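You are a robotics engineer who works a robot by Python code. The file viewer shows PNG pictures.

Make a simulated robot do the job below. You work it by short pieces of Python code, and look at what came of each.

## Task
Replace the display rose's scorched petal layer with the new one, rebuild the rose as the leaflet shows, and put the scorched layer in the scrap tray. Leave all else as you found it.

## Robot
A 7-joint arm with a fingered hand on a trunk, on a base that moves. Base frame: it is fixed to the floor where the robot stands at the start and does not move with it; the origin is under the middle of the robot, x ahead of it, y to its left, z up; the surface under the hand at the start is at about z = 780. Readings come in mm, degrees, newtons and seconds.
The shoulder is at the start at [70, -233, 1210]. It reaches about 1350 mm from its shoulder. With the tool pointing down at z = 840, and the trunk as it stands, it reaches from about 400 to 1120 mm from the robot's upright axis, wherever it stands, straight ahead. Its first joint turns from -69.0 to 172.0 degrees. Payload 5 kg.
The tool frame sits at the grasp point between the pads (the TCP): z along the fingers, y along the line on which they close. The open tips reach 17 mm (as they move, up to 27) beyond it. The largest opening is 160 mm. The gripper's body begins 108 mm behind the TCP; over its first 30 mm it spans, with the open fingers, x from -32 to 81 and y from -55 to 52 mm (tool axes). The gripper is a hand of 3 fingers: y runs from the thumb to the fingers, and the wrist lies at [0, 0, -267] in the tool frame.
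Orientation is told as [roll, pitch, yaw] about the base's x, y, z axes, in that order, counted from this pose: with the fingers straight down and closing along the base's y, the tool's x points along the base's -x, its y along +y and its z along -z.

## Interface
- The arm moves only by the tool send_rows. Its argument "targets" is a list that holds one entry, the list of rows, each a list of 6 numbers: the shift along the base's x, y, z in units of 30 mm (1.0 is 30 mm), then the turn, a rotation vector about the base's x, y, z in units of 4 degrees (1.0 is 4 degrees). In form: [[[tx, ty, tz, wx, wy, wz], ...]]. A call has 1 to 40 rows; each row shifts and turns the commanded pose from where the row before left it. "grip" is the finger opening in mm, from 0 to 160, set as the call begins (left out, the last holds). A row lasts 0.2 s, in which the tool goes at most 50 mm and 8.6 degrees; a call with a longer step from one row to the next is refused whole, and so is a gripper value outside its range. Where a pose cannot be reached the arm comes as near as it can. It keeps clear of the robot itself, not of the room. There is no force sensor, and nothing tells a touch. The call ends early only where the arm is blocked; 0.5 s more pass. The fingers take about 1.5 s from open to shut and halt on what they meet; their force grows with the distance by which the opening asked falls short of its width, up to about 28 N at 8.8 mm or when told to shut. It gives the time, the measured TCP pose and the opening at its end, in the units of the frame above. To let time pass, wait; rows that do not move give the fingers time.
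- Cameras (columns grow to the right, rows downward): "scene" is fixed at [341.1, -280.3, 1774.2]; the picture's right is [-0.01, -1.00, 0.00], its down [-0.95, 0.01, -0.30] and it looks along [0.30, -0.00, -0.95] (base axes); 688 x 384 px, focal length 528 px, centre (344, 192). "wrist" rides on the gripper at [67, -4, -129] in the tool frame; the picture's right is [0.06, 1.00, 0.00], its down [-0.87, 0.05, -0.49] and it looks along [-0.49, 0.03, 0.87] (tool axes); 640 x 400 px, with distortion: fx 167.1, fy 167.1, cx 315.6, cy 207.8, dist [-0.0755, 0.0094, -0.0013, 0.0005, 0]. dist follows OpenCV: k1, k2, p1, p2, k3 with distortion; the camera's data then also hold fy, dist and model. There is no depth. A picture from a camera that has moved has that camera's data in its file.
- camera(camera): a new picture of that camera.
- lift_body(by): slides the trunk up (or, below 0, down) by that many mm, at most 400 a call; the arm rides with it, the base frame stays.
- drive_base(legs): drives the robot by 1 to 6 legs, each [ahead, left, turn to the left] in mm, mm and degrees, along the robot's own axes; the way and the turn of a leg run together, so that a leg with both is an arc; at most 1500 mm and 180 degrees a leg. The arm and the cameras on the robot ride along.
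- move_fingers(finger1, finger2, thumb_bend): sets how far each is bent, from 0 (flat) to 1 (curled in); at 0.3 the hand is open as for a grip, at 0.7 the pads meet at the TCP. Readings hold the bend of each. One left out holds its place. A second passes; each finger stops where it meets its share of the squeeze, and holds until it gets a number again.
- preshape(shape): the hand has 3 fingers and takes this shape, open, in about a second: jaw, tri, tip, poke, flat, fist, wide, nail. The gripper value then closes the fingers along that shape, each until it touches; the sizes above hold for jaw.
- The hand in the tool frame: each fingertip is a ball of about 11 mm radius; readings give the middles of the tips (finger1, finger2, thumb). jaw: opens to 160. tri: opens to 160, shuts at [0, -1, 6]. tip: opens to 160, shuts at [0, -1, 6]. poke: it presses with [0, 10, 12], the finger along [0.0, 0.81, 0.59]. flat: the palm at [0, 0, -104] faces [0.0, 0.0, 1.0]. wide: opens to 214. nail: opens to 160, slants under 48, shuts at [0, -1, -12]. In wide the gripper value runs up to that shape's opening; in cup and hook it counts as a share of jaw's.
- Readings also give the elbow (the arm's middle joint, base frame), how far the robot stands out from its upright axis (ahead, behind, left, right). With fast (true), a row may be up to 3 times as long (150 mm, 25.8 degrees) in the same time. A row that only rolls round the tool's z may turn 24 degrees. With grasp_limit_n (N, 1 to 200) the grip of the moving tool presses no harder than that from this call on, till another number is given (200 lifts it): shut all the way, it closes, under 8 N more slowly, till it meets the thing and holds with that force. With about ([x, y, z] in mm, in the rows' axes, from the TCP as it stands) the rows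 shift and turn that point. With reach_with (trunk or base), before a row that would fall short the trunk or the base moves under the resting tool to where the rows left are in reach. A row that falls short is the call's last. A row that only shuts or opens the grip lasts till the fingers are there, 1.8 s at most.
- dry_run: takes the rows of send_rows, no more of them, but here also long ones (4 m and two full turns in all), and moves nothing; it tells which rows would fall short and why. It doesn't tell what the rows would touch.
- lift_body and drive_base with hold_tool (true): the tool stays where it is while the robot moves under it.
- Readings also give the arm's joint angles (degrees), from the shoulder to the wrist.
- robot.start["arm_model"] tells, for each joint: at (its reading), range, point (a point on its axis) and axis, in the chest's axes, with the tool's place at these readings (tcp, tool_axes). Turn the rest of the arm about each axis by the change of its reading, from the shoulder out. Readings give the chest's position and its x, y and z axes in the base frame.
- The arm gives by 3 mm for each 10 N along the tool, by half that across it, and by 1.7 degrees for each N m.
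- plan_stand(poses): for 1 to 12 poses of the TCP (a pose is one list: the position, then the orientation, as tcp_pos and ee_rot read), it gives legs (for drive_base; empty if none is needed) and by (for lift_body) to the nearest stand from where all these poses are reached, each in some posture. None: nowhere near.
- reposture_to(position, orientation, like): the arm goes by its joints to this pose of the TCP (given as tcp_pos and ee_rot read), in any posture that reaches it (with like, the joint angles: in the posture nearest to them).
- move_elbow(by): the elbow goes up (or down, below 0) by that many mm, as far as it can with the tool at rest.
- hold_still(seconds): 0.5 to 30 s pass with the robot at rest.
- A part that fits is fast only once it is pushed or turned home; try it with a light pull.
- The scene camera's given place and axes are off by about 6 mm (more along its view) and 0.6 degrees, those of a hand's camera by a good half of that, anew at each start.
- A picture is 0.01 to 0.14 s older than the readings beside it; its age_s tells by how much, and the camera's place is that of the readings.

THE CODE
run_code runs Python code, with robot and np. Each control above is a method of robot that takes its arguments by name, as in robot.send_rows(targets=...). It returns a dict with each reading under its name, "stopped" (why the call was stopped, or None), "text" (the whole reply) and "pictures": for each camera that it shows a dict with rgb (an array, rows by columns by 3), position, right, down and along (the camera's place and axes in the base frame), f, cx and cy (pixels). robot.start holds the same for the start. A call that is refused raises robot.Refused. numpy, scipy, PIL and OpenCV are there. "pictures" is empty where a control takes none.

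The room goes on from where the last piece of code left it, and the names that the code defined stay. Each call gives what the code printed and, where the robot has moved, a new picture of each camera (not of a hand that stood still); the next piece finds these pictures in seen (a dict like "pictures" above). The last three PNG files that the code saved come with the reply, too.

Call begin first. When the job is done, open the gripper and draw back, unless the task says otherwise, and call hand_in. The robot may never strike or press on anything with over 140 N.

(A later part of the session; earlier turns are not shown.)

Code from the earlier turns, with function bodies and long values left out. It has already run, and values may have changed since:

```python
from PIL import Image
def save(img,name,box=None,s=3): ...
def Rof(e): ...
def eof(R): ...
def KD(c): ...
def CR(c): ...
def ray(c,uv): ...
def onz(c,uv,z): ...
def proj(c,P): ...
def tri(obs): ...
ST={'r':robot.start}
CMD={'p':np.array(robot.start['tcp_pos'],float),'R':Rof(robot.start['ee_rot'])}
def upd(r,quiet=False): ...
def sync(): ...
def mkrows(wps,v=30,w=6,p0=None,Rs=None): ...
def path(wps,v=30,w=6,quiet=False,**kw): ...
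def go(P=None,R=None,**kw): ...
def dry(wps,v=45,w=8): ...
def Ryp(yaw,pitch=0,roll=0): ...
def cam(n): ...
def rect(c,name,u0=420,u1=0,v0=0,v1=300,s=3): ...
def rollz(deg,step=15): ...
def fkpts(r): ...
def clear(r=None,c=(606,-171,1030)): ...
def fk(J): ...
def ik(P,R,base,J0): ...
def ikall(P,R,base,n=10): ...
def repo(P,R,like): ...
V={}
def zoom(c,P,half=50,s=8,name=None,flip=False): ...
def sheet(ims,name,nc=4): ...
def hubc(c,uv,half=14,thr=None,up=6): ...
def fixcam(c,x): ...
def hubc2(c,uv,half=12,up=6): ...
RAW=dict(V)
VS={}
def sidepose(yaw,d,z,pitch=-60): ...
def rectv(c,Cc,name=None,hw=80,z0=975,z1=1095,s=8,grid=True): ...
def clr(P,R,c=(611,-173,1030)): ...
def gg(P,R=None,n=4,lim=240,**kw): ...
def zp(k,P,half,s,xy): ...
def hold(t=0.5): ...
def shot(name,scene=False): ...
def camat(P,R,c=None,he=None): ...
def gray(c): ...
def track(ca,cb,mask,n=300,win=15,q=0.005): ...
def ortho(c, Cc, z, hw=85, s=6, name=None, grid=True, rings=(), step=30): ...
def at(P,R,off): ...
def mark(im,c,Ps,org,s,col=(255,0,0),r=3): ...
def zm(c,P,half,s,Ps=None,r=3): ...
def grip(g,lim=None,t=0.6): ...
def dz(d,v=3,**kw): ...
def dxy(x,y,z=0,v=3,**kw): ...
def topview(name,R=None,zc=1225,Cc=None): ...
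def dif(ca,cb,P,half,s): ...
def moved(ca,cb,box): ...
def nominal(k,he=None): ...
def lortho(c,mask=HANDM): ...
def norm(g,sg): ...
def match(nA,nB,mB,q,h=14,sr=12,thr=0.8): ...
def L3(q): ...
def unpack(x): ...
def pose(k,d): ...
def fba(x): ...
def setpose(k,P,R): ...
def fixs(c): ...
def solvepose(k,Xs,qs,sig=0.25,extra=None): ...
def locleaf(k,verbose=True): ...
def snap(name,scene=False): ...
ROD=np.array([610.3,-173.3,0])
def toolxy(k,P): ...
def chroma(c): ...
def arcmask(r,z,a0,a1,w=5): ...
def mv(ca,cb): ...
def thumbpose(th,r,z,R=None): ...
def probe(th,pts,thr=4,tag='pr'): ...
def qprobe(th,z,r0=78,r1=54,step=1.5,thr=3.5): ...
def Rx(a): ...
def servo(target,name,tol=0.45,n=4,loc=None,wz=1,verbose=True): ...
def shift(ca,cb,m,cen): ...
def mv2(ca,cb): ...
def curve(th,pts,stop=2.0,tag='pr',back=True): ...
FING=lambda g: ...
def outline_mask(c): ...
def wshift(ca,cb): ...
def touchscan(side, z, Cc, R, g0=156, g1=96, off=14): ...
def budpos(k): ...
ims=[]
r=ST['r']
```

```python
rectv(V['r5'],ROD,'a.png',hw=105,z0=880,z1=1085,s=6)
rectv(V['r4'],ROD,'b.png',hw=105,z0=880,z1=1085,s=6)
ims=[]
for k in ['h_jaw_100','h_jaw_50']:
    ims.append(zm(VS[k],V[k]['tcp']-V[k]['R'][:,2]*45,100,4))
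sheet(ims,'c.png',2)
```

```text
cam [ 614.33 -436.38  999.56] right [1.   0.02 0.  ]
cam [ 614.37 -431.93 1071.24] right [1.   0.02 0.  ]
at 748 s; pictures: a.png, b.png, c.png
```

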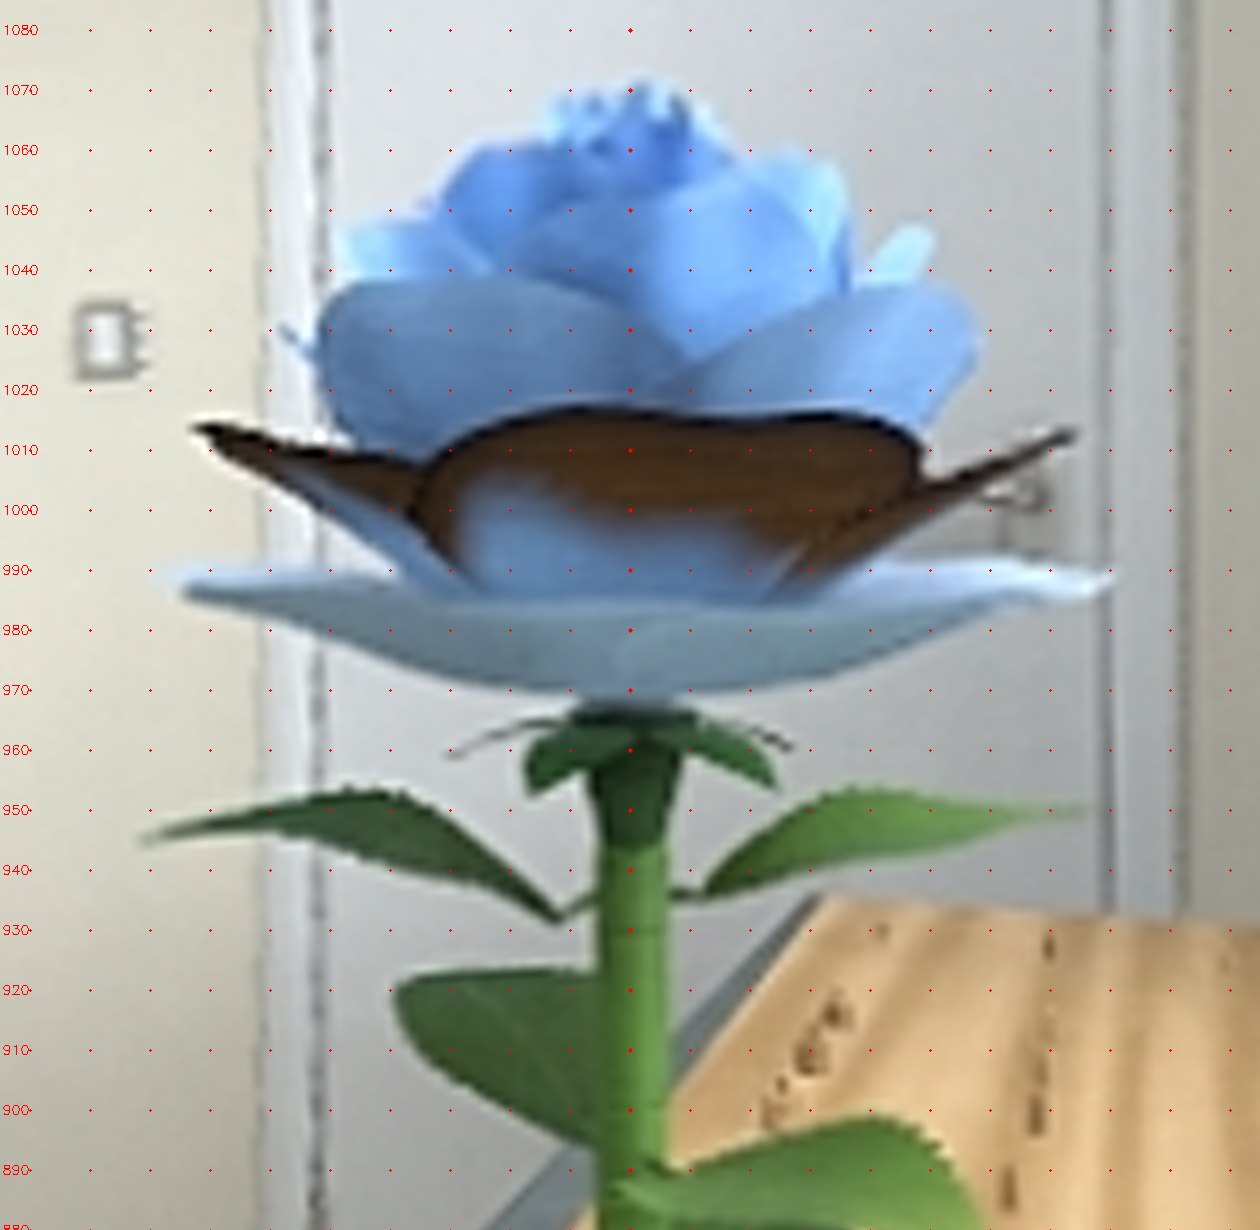

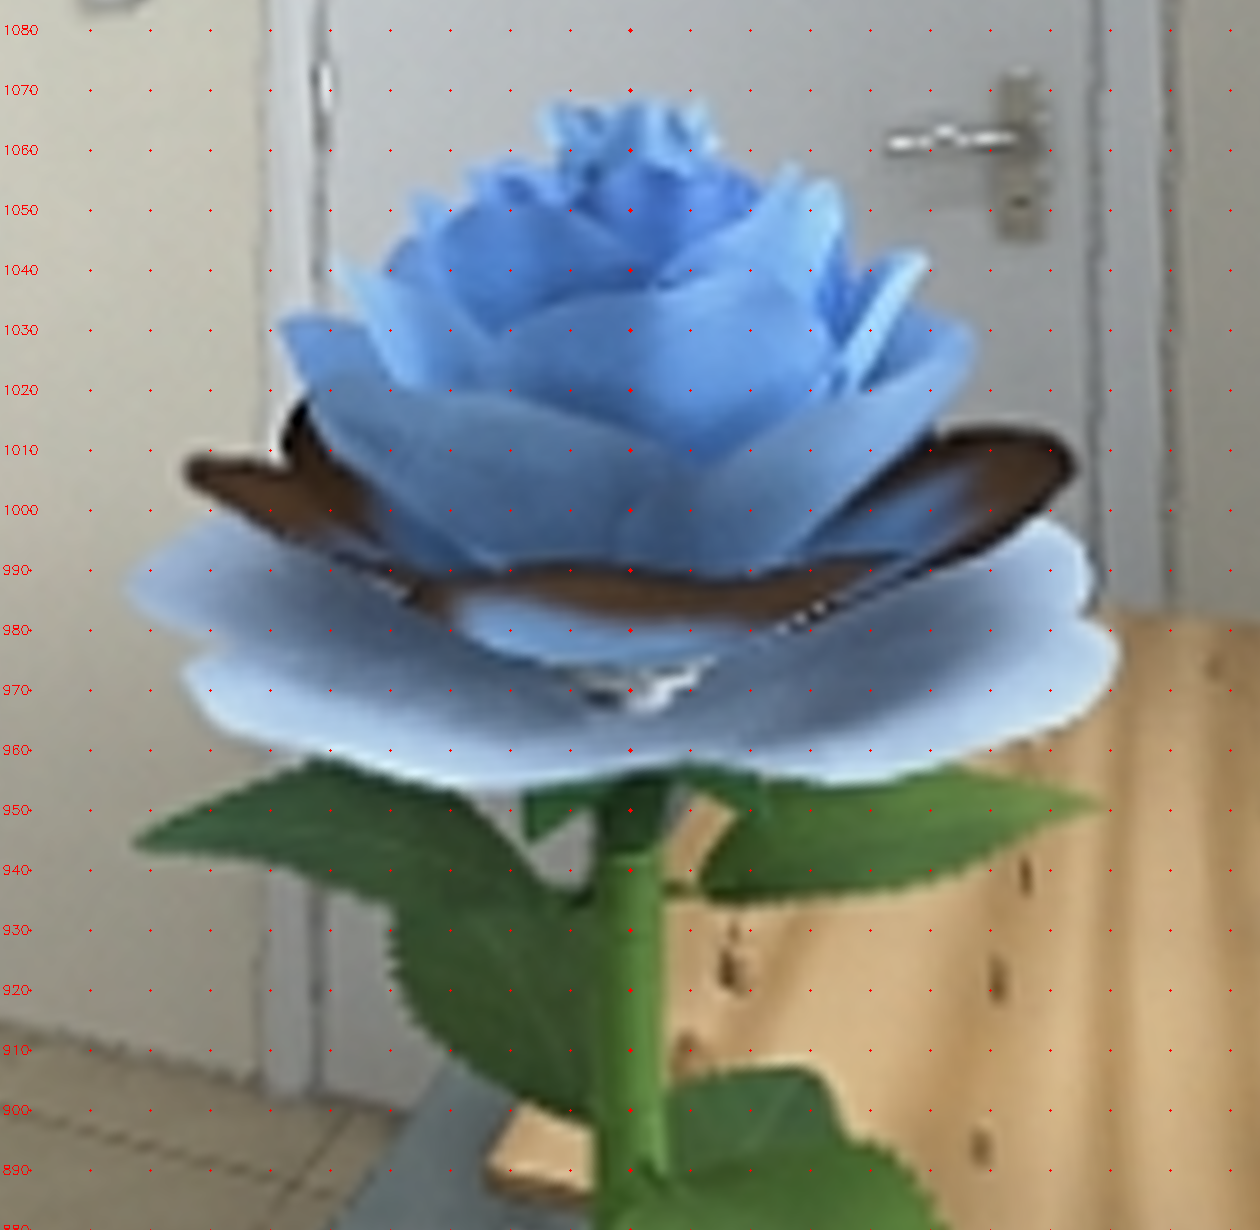

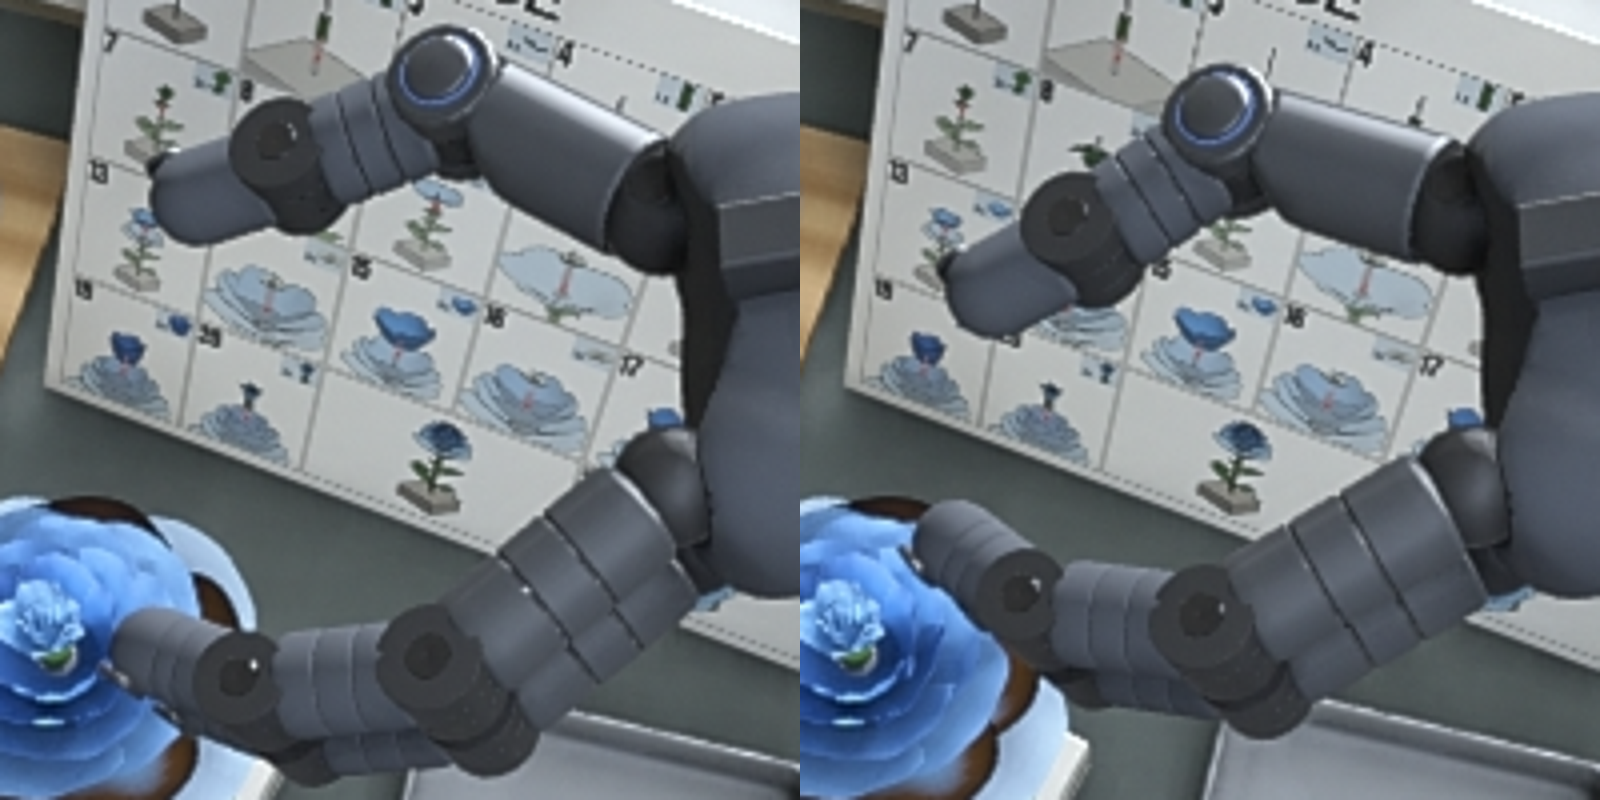

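```python
R1=Ryp(228)@Rx(-2)
print(eof(R1))
Pc=np.array([ROD[0],ROD[1],1000.])
T=at(Pc,R1,[0,3.5,0]); print(T)
for f in FING(150): print(T+R1@f)
go(CMD['p']+[0,0,25],None,v=15)
go([T[0],T[1],1110],R1,v=15,w=6); print(clear())
servo([T[0],T[1],1110],'x0')
go(CMD['p']+[0,0,-75],None,v=8)
servo([T[0],T[1],1035],'x1')
save(V['x1']['rgb'],'a.png',box=(130,60,500,340),s=4)
```

```text
[   2.    0. -132.]
[ 607.7  -170.96  999.88]
[ 681.4  -217.14  996.57]
[ 661.33 -239.43  996.57]
[ 542.99 -112.69  992.13]
t 748.7 tcp [544.1, -170.4, 1118.2] rot [-0.2, -0.2, 170.1] open 149.6 stop None J [122.5, 51.8, -119.0, 135.7, -74.4, 11.7, -89.9]
t 751.2 tcp [605.0, -170.5, 1111.0] rot [2.0, 0.3, -131.9] open 149.6 stop None J [121.8, 48.3, -121.3, 128.6, -72.9, 9.9, -152.0]
  ERR [-2.7   0.46  1.  ]
[615, 443, 350, 295, 83]
x0 tcp [ 607.73 -170.88 1109.77] err [-0.03 -0.08  0.23] it 1 rot [   1.79    0.42 -131.92]
t 755.5 tcp [609.1, -172.2, 1035.6] rot [1.9, 0.3, -131.9] open 149.6 stop None J [115.1, 47.7, -123.8, 127.3, -69.2, 2.5, -152.8]
x1 tcp [ 607.51 -170.86 1035.26] err [ 0.19 -0.1  -0.26] it 1 rot [   1.69    0.47 -131.91]
at 757 s; pictures: scene, wrist, a.png
```

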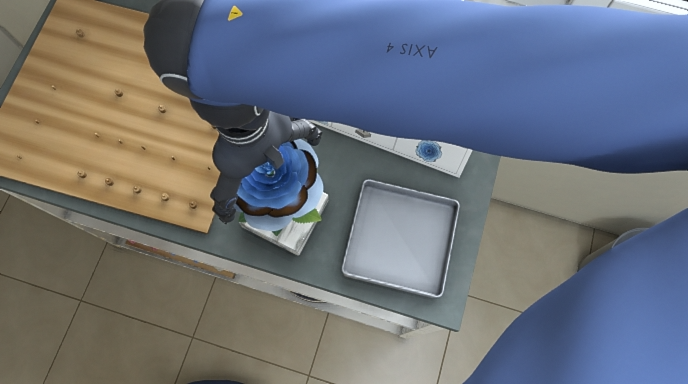

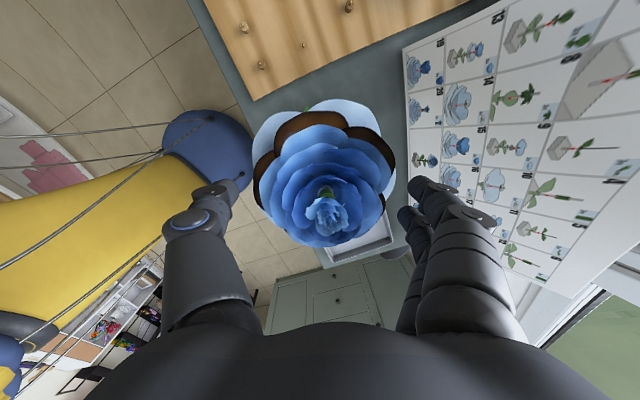

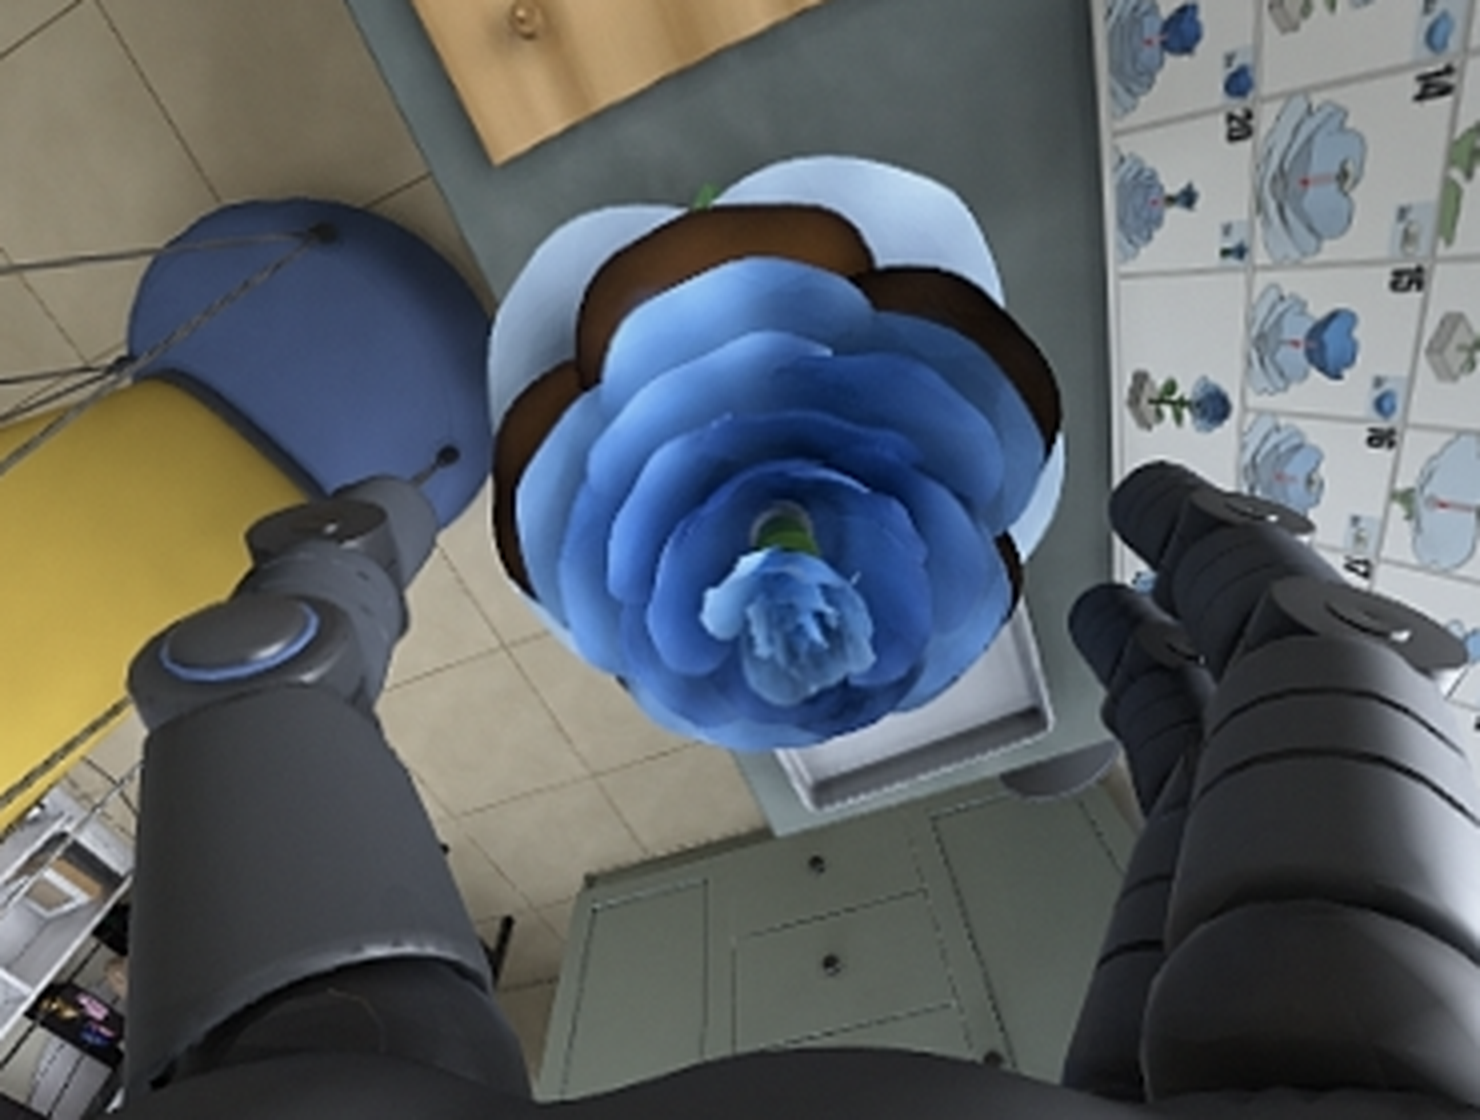

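```python
dz(-20,5); shot('x2',True)
dz(-14,3)
servo([T[0],T[1],1000.3],'x3')
save(V['x3']['rgb'],'a.png',box=(130,60,500,340),s=4)
sheet([zm(VS[k],[ROD[0],ROD[1],1010],70,5) for k in ['x1','x3']],'b.png',2)
```

```text
t 758.2 tcp [606.7, -172.0, 1014.5] rot [1.9, 0.2, -131.9] open 149.6 stop None J [113.1, 47.6, -124.2, 126.9, -68.4, 0.5, -153.1]
t 760.1 tcp [608.3, -172.3, 1001.5] rot [1.9, 0.3, -131.9] open 149.6 stop None J [111.8, 47.4, -124.5, 126.5, -67.7, -0.7, -153.3]
x3 tcp [ 608.24 -171.02  999.73] err [-0.53  0.06  0.57] it 3 rot [   1.78    0.49 -131.88]
at 764 s; pictures: scene, wrist, a.png, b.png
```

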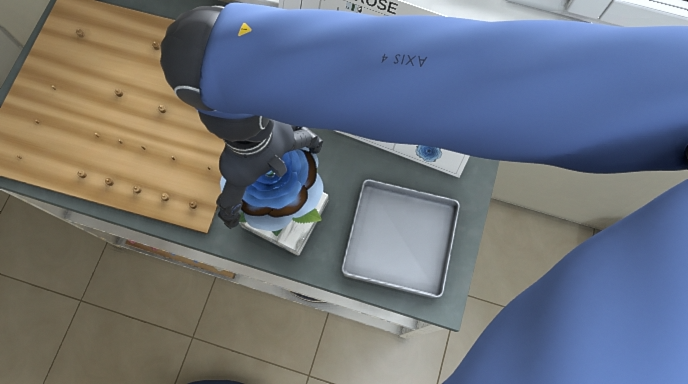

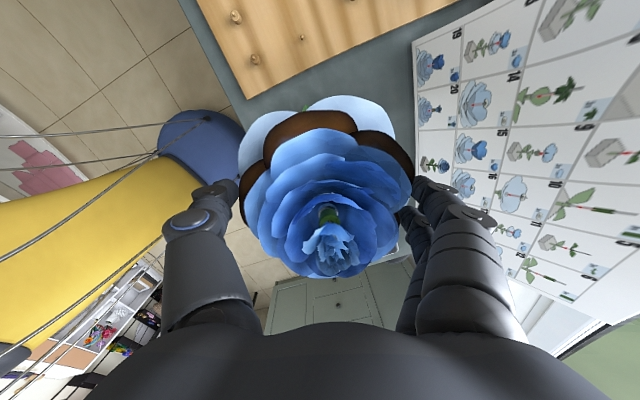

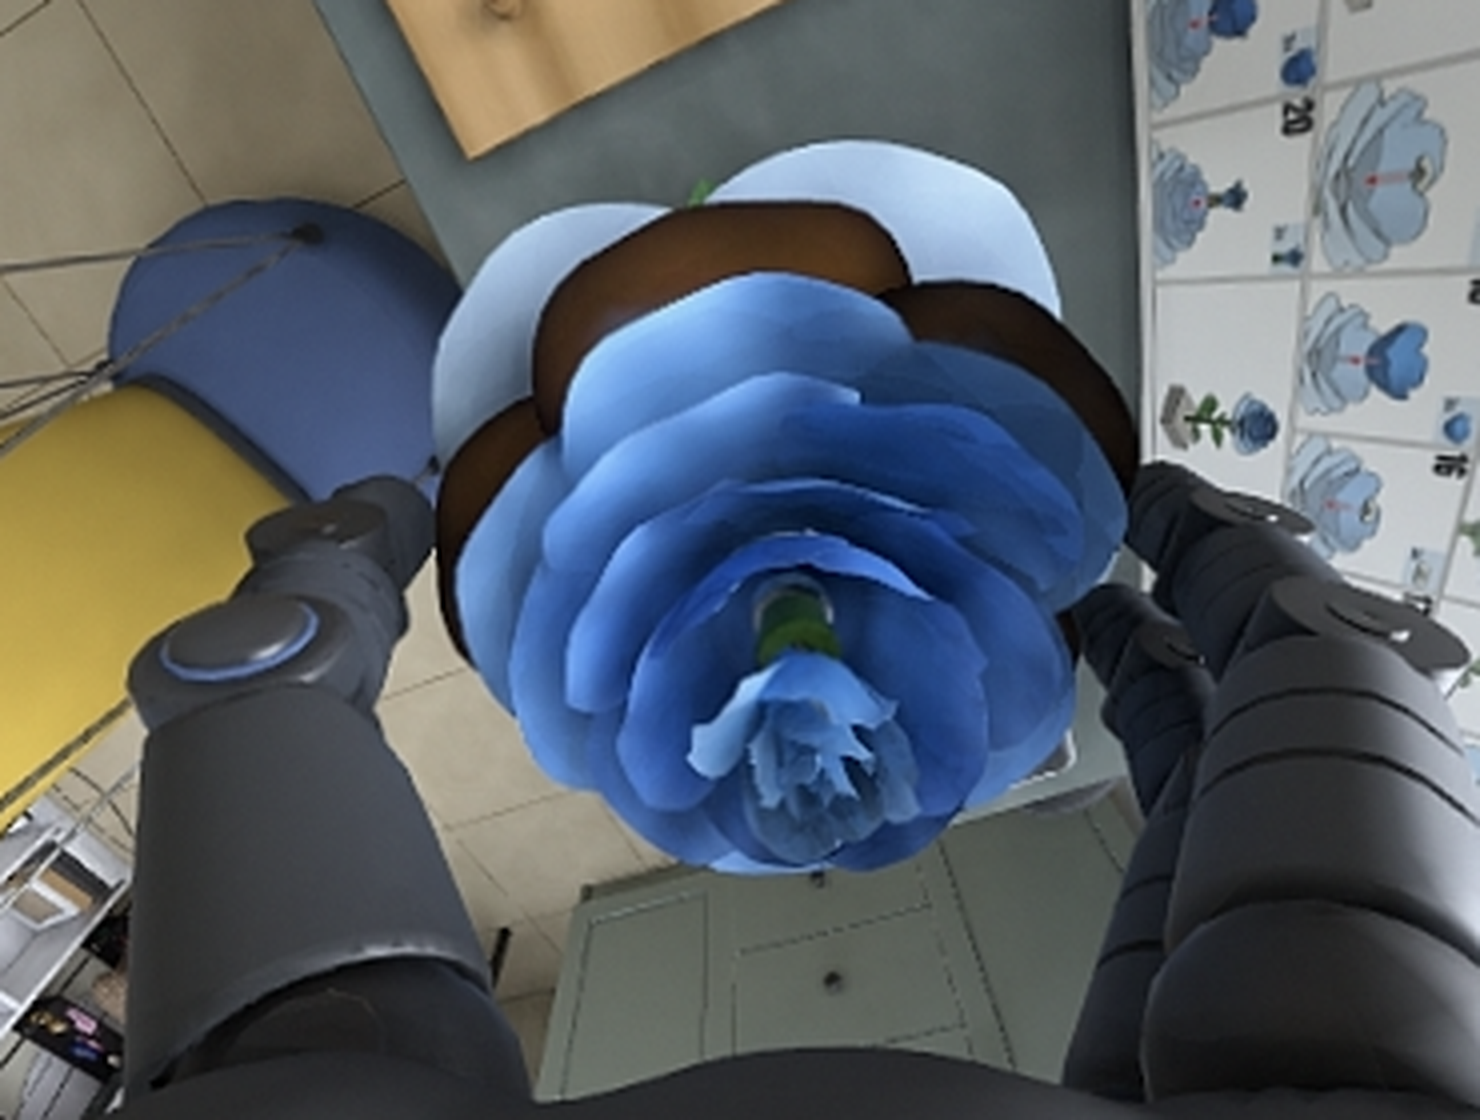

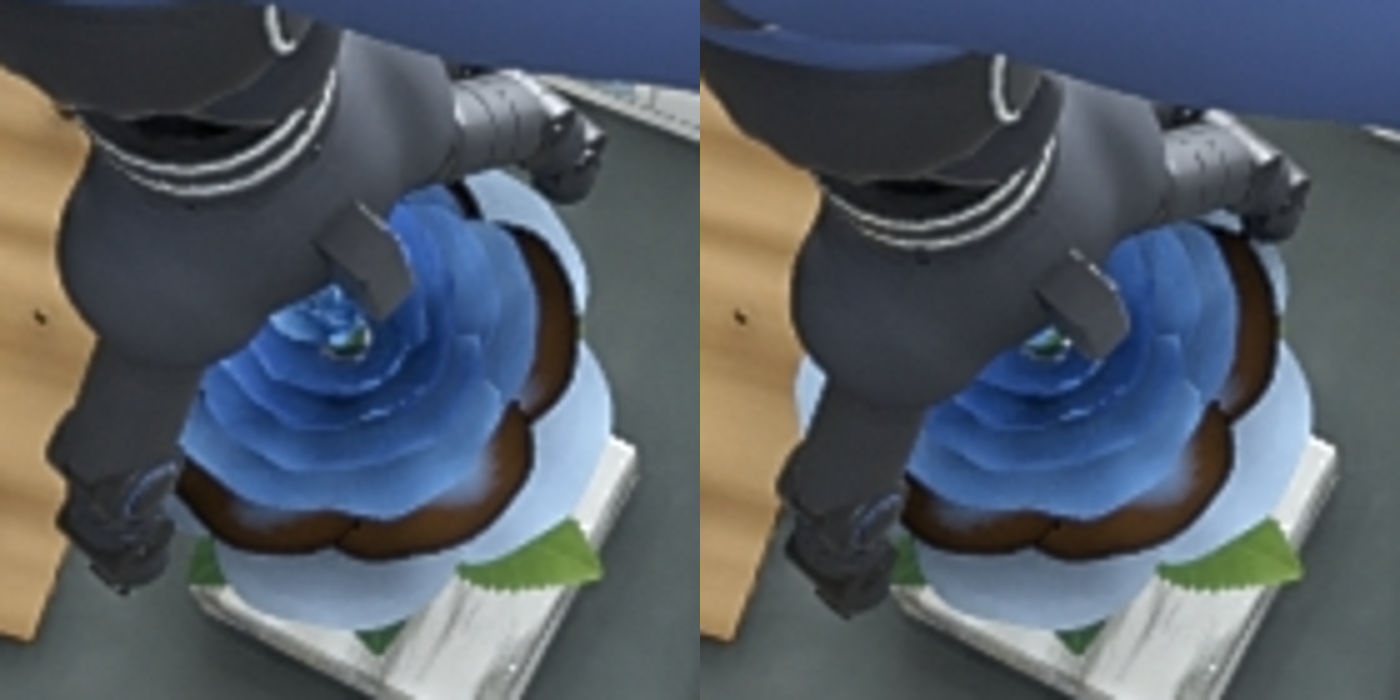

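```python
def flow(ca,cb,pts,h=6,sr=5):
    a=norm(gray(ca),0.8);b=norm(gray(cb),0.8); out=[]
    for q in pts:
        m=match(a,b,np.ones(a.shape,bool),q,h=h,sr=sr,thr=0.3); out.append(None if m is None else np.round(np.array(m)-q,1))
    return out
org=np.round(proj(VS['x1'],[ROD[0],ROD[1],1010])[0])-70
pts=[tuple((org+np.array(p)/5).round().astype(int)) for p in [(520,405),(345,540),(220,580),(460,570),(590,570),(375,640),(630,450),(520,225)]]
for k in ['x2','x3']: print(k,flow(VS['x1'],VS[k],pts))
def blink(ca,cb,P,half,s):
    a=np.array(zm(ca,P,half,s).convert('L'));b=np.array(zm(cb,P,half,s).convert('L'))
    return Image.fromarray(np.dstack([a,b,b]))
sheet([blink(VS['x1'],VS[k],[ROD[0],ROD[1],1010],70,5) for k in ['x2','x3']],'a.png',2)
```

```text
x2 [array([0., 0.]), array([ 0., -0.]), array([-0. ,  0.1]), array([ 0.1, -0.1]), array([-0.,  0.]), array([-0., -0.]), array([ 0., -0.]), array([-0.2,  0.3])]
x3 [array([0., 0.]), array([ 0., -0.]), array([-0.1,  0. ]), array([ 0. , -0.1]), array([-0.,  0.]), array([-0.1, -0. ]), array([ 0., -0.]), array([0.2, 0.1])]
at 764 s; pictures: a.png
```

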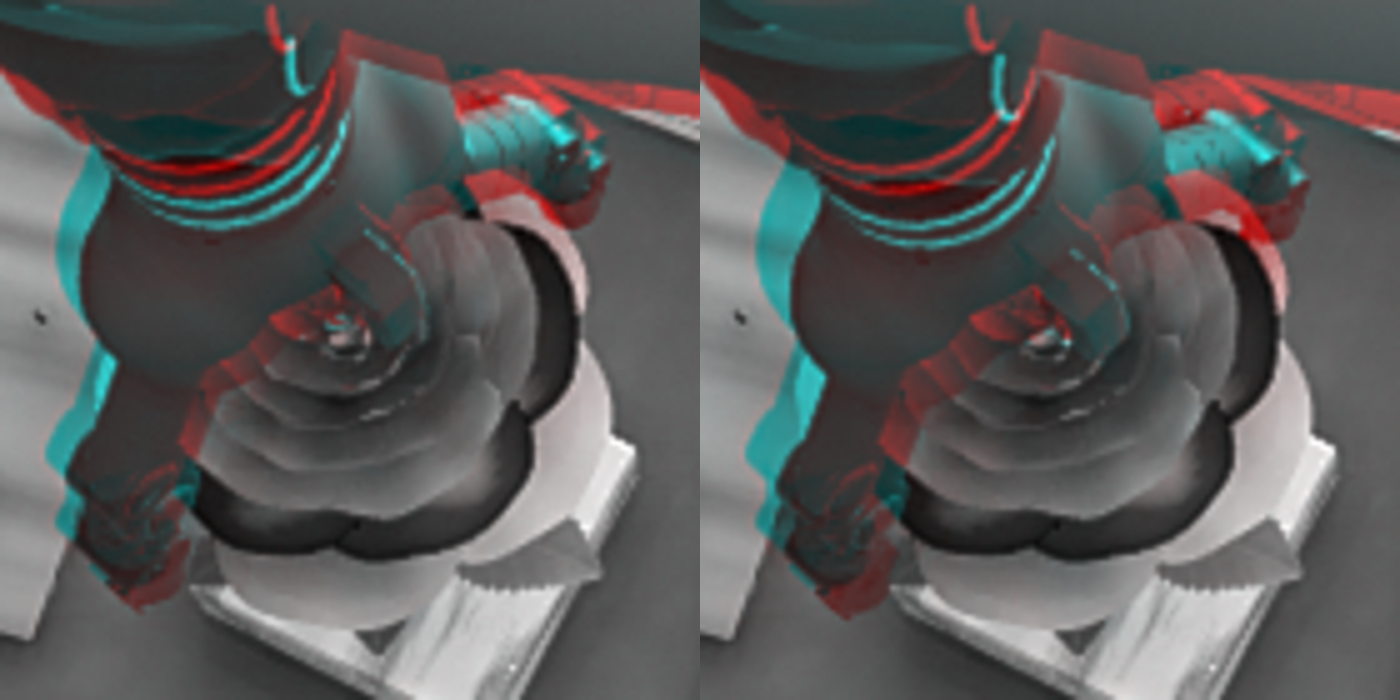

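```python
WP=[(352,133),(264,160),(344,192),(329,212),(335,250),(420,95)]
SP=pts[:4]+[pts[6]]
def rep(k,k0='x3'):
    print('  wrist',flow(V[k0],V[k],WP,h=9,sr=12))
    print('  scene',flow(VS[k0],VS[k],SP))
for g in [142,138,134,130]:
    grip(g,3); shot('xg%d'%g,True); rep('xg%d'%g)
save(V['xg130']['rgb'],'a.png',box=(130,60,500,340),s=4)
sheet([blink(VS['x3'],VS['xg130'],[ROD[0],ROD[1],1010],70,5),blink(V['x3'],V['xg130'],(325,190),116,3).resize((700,700))],'b.png',2)
```

```text
grip 142 -> 144.0 [0.34, 0.34, 0.34] [[14.8, 82.6, 6.7], [-15.3, 82.5, 6.7], [-0.2, -79.7, 5.7]] [609.8, -172.2, 999.6] [1.9, 0.5, -131.9]
  wrist [array([-0.4, -0. ]), array([-0.4,  0.3]), array([0. , 0.2]), array([-0.2,  0.2]), array([-0.3, -0.1]), array([-0.6, -0. ])]
  scene [array([ 0.1, -0.1]), array([ 0.3, -0.2]), array([0.5, 0.1]), array([-0. , -0.2]), array([ 0., -0.])]
grip 138 -> 136.2 [0.36, 0.35, 0.36] [[14.9, 79.4, 5.9], [-16.0, 79.0, 6.0], [-0.1, -81.0, 4.8]] [609.5, -171.9, 999.5] [1.9, 0.5, -131.9]
  wrist [array([ 1.3, -0.2]), array([1.2, 0.8]), array([2.1, 0.9]), array([0.1, 0.4]), array([0., 0.]), array([-0.1, -0. ])]
  scene [array([ 0.3, -0.3]), array([ 0.3, -0.9]), array([0.6, 0.1]), array([-0.3, -0.6]), array([0.1, 0. ])]
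grip 134 -> 131.6 [0.38, 0.37, 0.37] [[15.3, 75.0, 6.7], [-15.4, 76.1, 7.1], [-0.3, -77.5, 5.5]] [609.4, -171.8, 999.5] [1.9, 0.5, -131.9]
  wrist [array([ 0.7, -0.8]), array([1. , 1.6]), array([1.2, 1. ]), array([0.1, 0.6]), array([0. , 0.1]), array([-0., -0.])]
  scene [array([ 0.6, -1.1]), array([ 1. , -1.2]), array([1., 0.]), array([-0.6, -1. ]), array([0.2, 0.1])]
grip 130 -> 129.3 [0.38, 0.38, 0.38] [[15.3, 74.9, 7.1], [-14.9, 74.7, 5.6], [0.0, -76.0, 5.3]] [609.3, -171.7, 999.5] [1.9, 0.5, -131.9]
  wrist [array([ 0.6, -1.1]), array([1.3, 1.7]), array([1.2, 0.9]), array([0. , 0.5]), array([ 0., -0.]), array([-0.1, -0. ])]
  scene [array([ 0.6, -1.2]), None, array([1.2, 0.1]), array([-0.7, -1.1]), array([0.2, 0.1])]
at 776 s; pictures: scene, wrist, a.png, b.png
```

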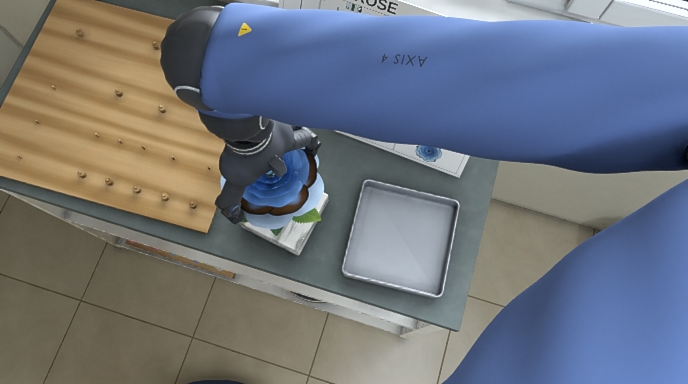

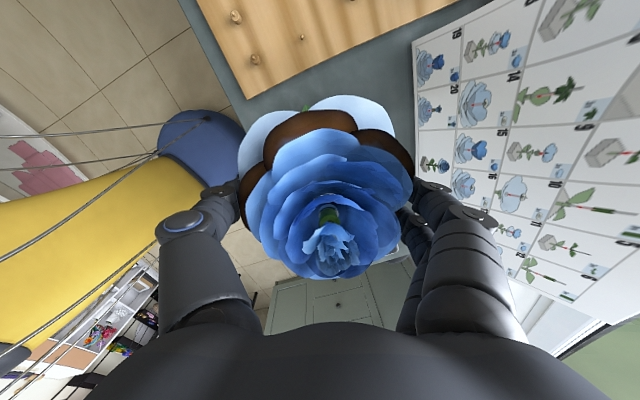

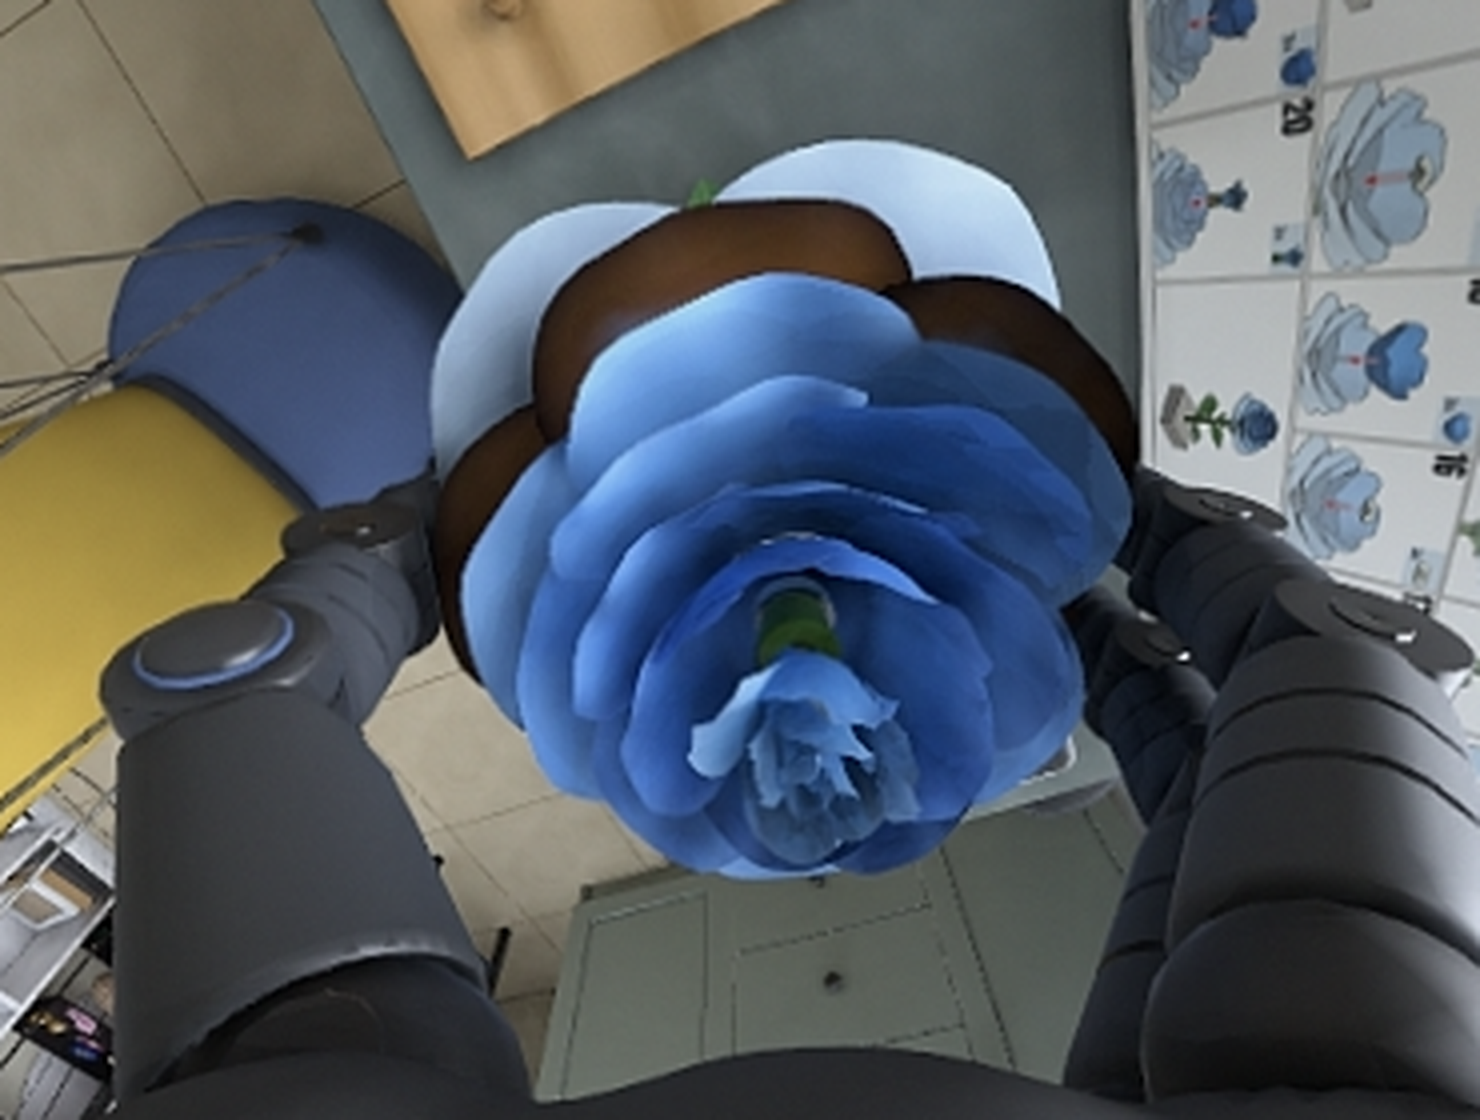

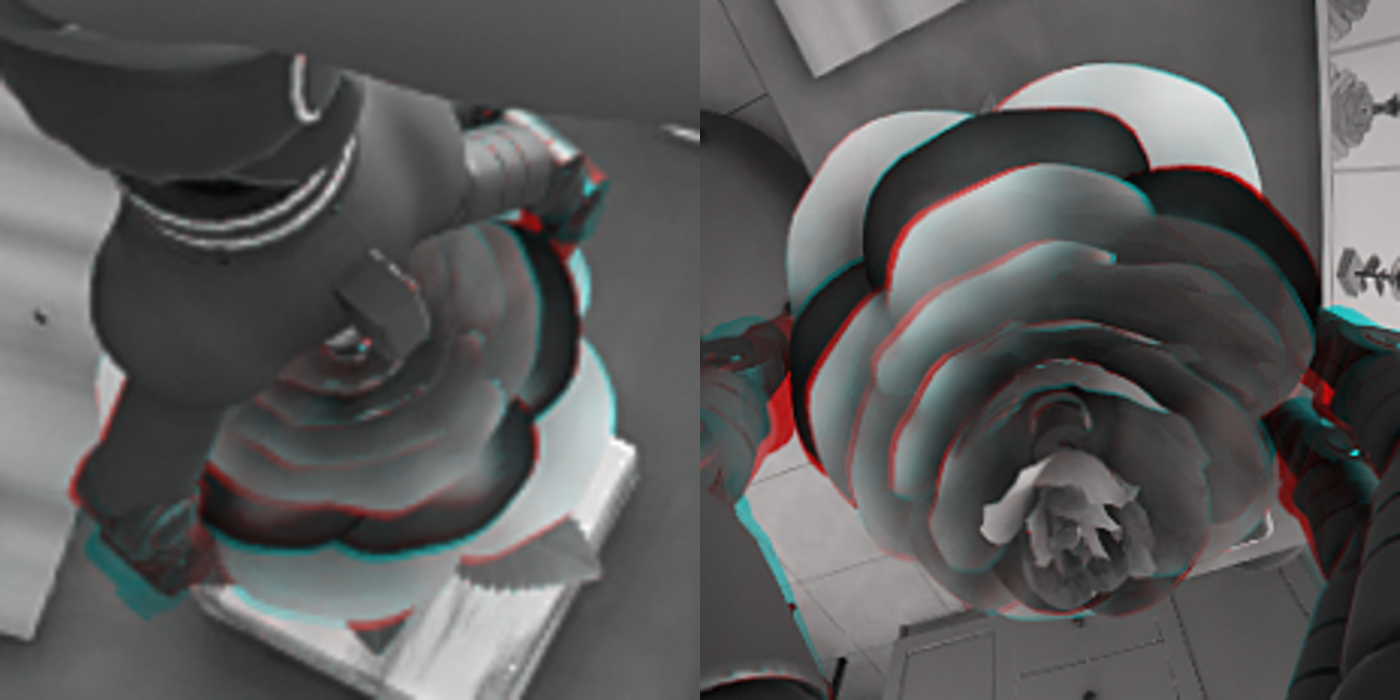

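```python
for g in [126,122,118]:
    grip(g,3); shot('xg%d'%g,True); rep('xg%d'%g)
save(V['xg118']['rgb'],'a.png',box=(130,60,500,340),s=4)
sheet([blink(VS['x3'],VS['xg118'],[ROD[0],ROD[1],1010],70,5),blink(V['x3'],V['xg118'],(325,190),116,3).resize((700,700))],'b.png',2)
```

```text
grip 126 -> 126.2 [0.38, 0.39, 0.38] [[15.1, 74.1, 7.3], [-14.7, 73.3, 6.5], [0.1, -76.4, 4.8]] [609.5, -171.8, 999.4] [1.9, 0.5, -131.9]
  wrist [array([ 0. , -1.6]), array([1.5, 2.4]), array([1.7, 1. ]), array([0.5, 0.6]), array([0.5, 0. ]), array([0.1, 0. ])]
  scene [array([ 0.9, -1.9]), array([ 1.4, -1.6]), array([1.4, 0. ]), array([-1. , -1.3]), array([0.2, 0.1])]
grip 122 -> 122.9 [0.4, 0.4, 0.39] [[14.9, 70.0, 5.8], [-14.6, 70.6, 6.6], [0.0, -74.1, 5.3]] [609.2, -171.6, 999.3] [1.8, 0.5, -131.9]
  wrist [array([-1.3, -1.9]), array([0.9, 3.2]), array([1.9, 1.1]), array([0.7, 0.7]), array([0.9, 0. ]), array([0.4, 0.1])]
  scene [array([ 0.8, -2. ]), array([ 2.1, -1.2]), array([ 1.7, -0.1]), array([-0.7, -1.2]), array([0.3, 0.1])]
grip 118 -> 120.6 [0.4, 0.4, 0.4] [[14.9, 70.0, 5.8], [-15.8, 69.5, 5.8], [0.0, -74.1, 5.3]] [609.1, -171.5, 999.5] [1.8, 0.5, -131.9]
  wrist [array([-1.2, -1.8]), array([1.3, 3.2]), array([2.1, 1. ]), array([1. , 0.6]), array([ 1.1, -0.1]), array([0.4, 0.1])]
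  scene [array([ 0.9, -2. ]), array([ 2.1, -1.2]), array([ 1.8, -0.1]), array([-0.7, -1.2]), array([0.3, 0.1])]
at 782 s; pictures: scene, wrist, a.png, b.png
```

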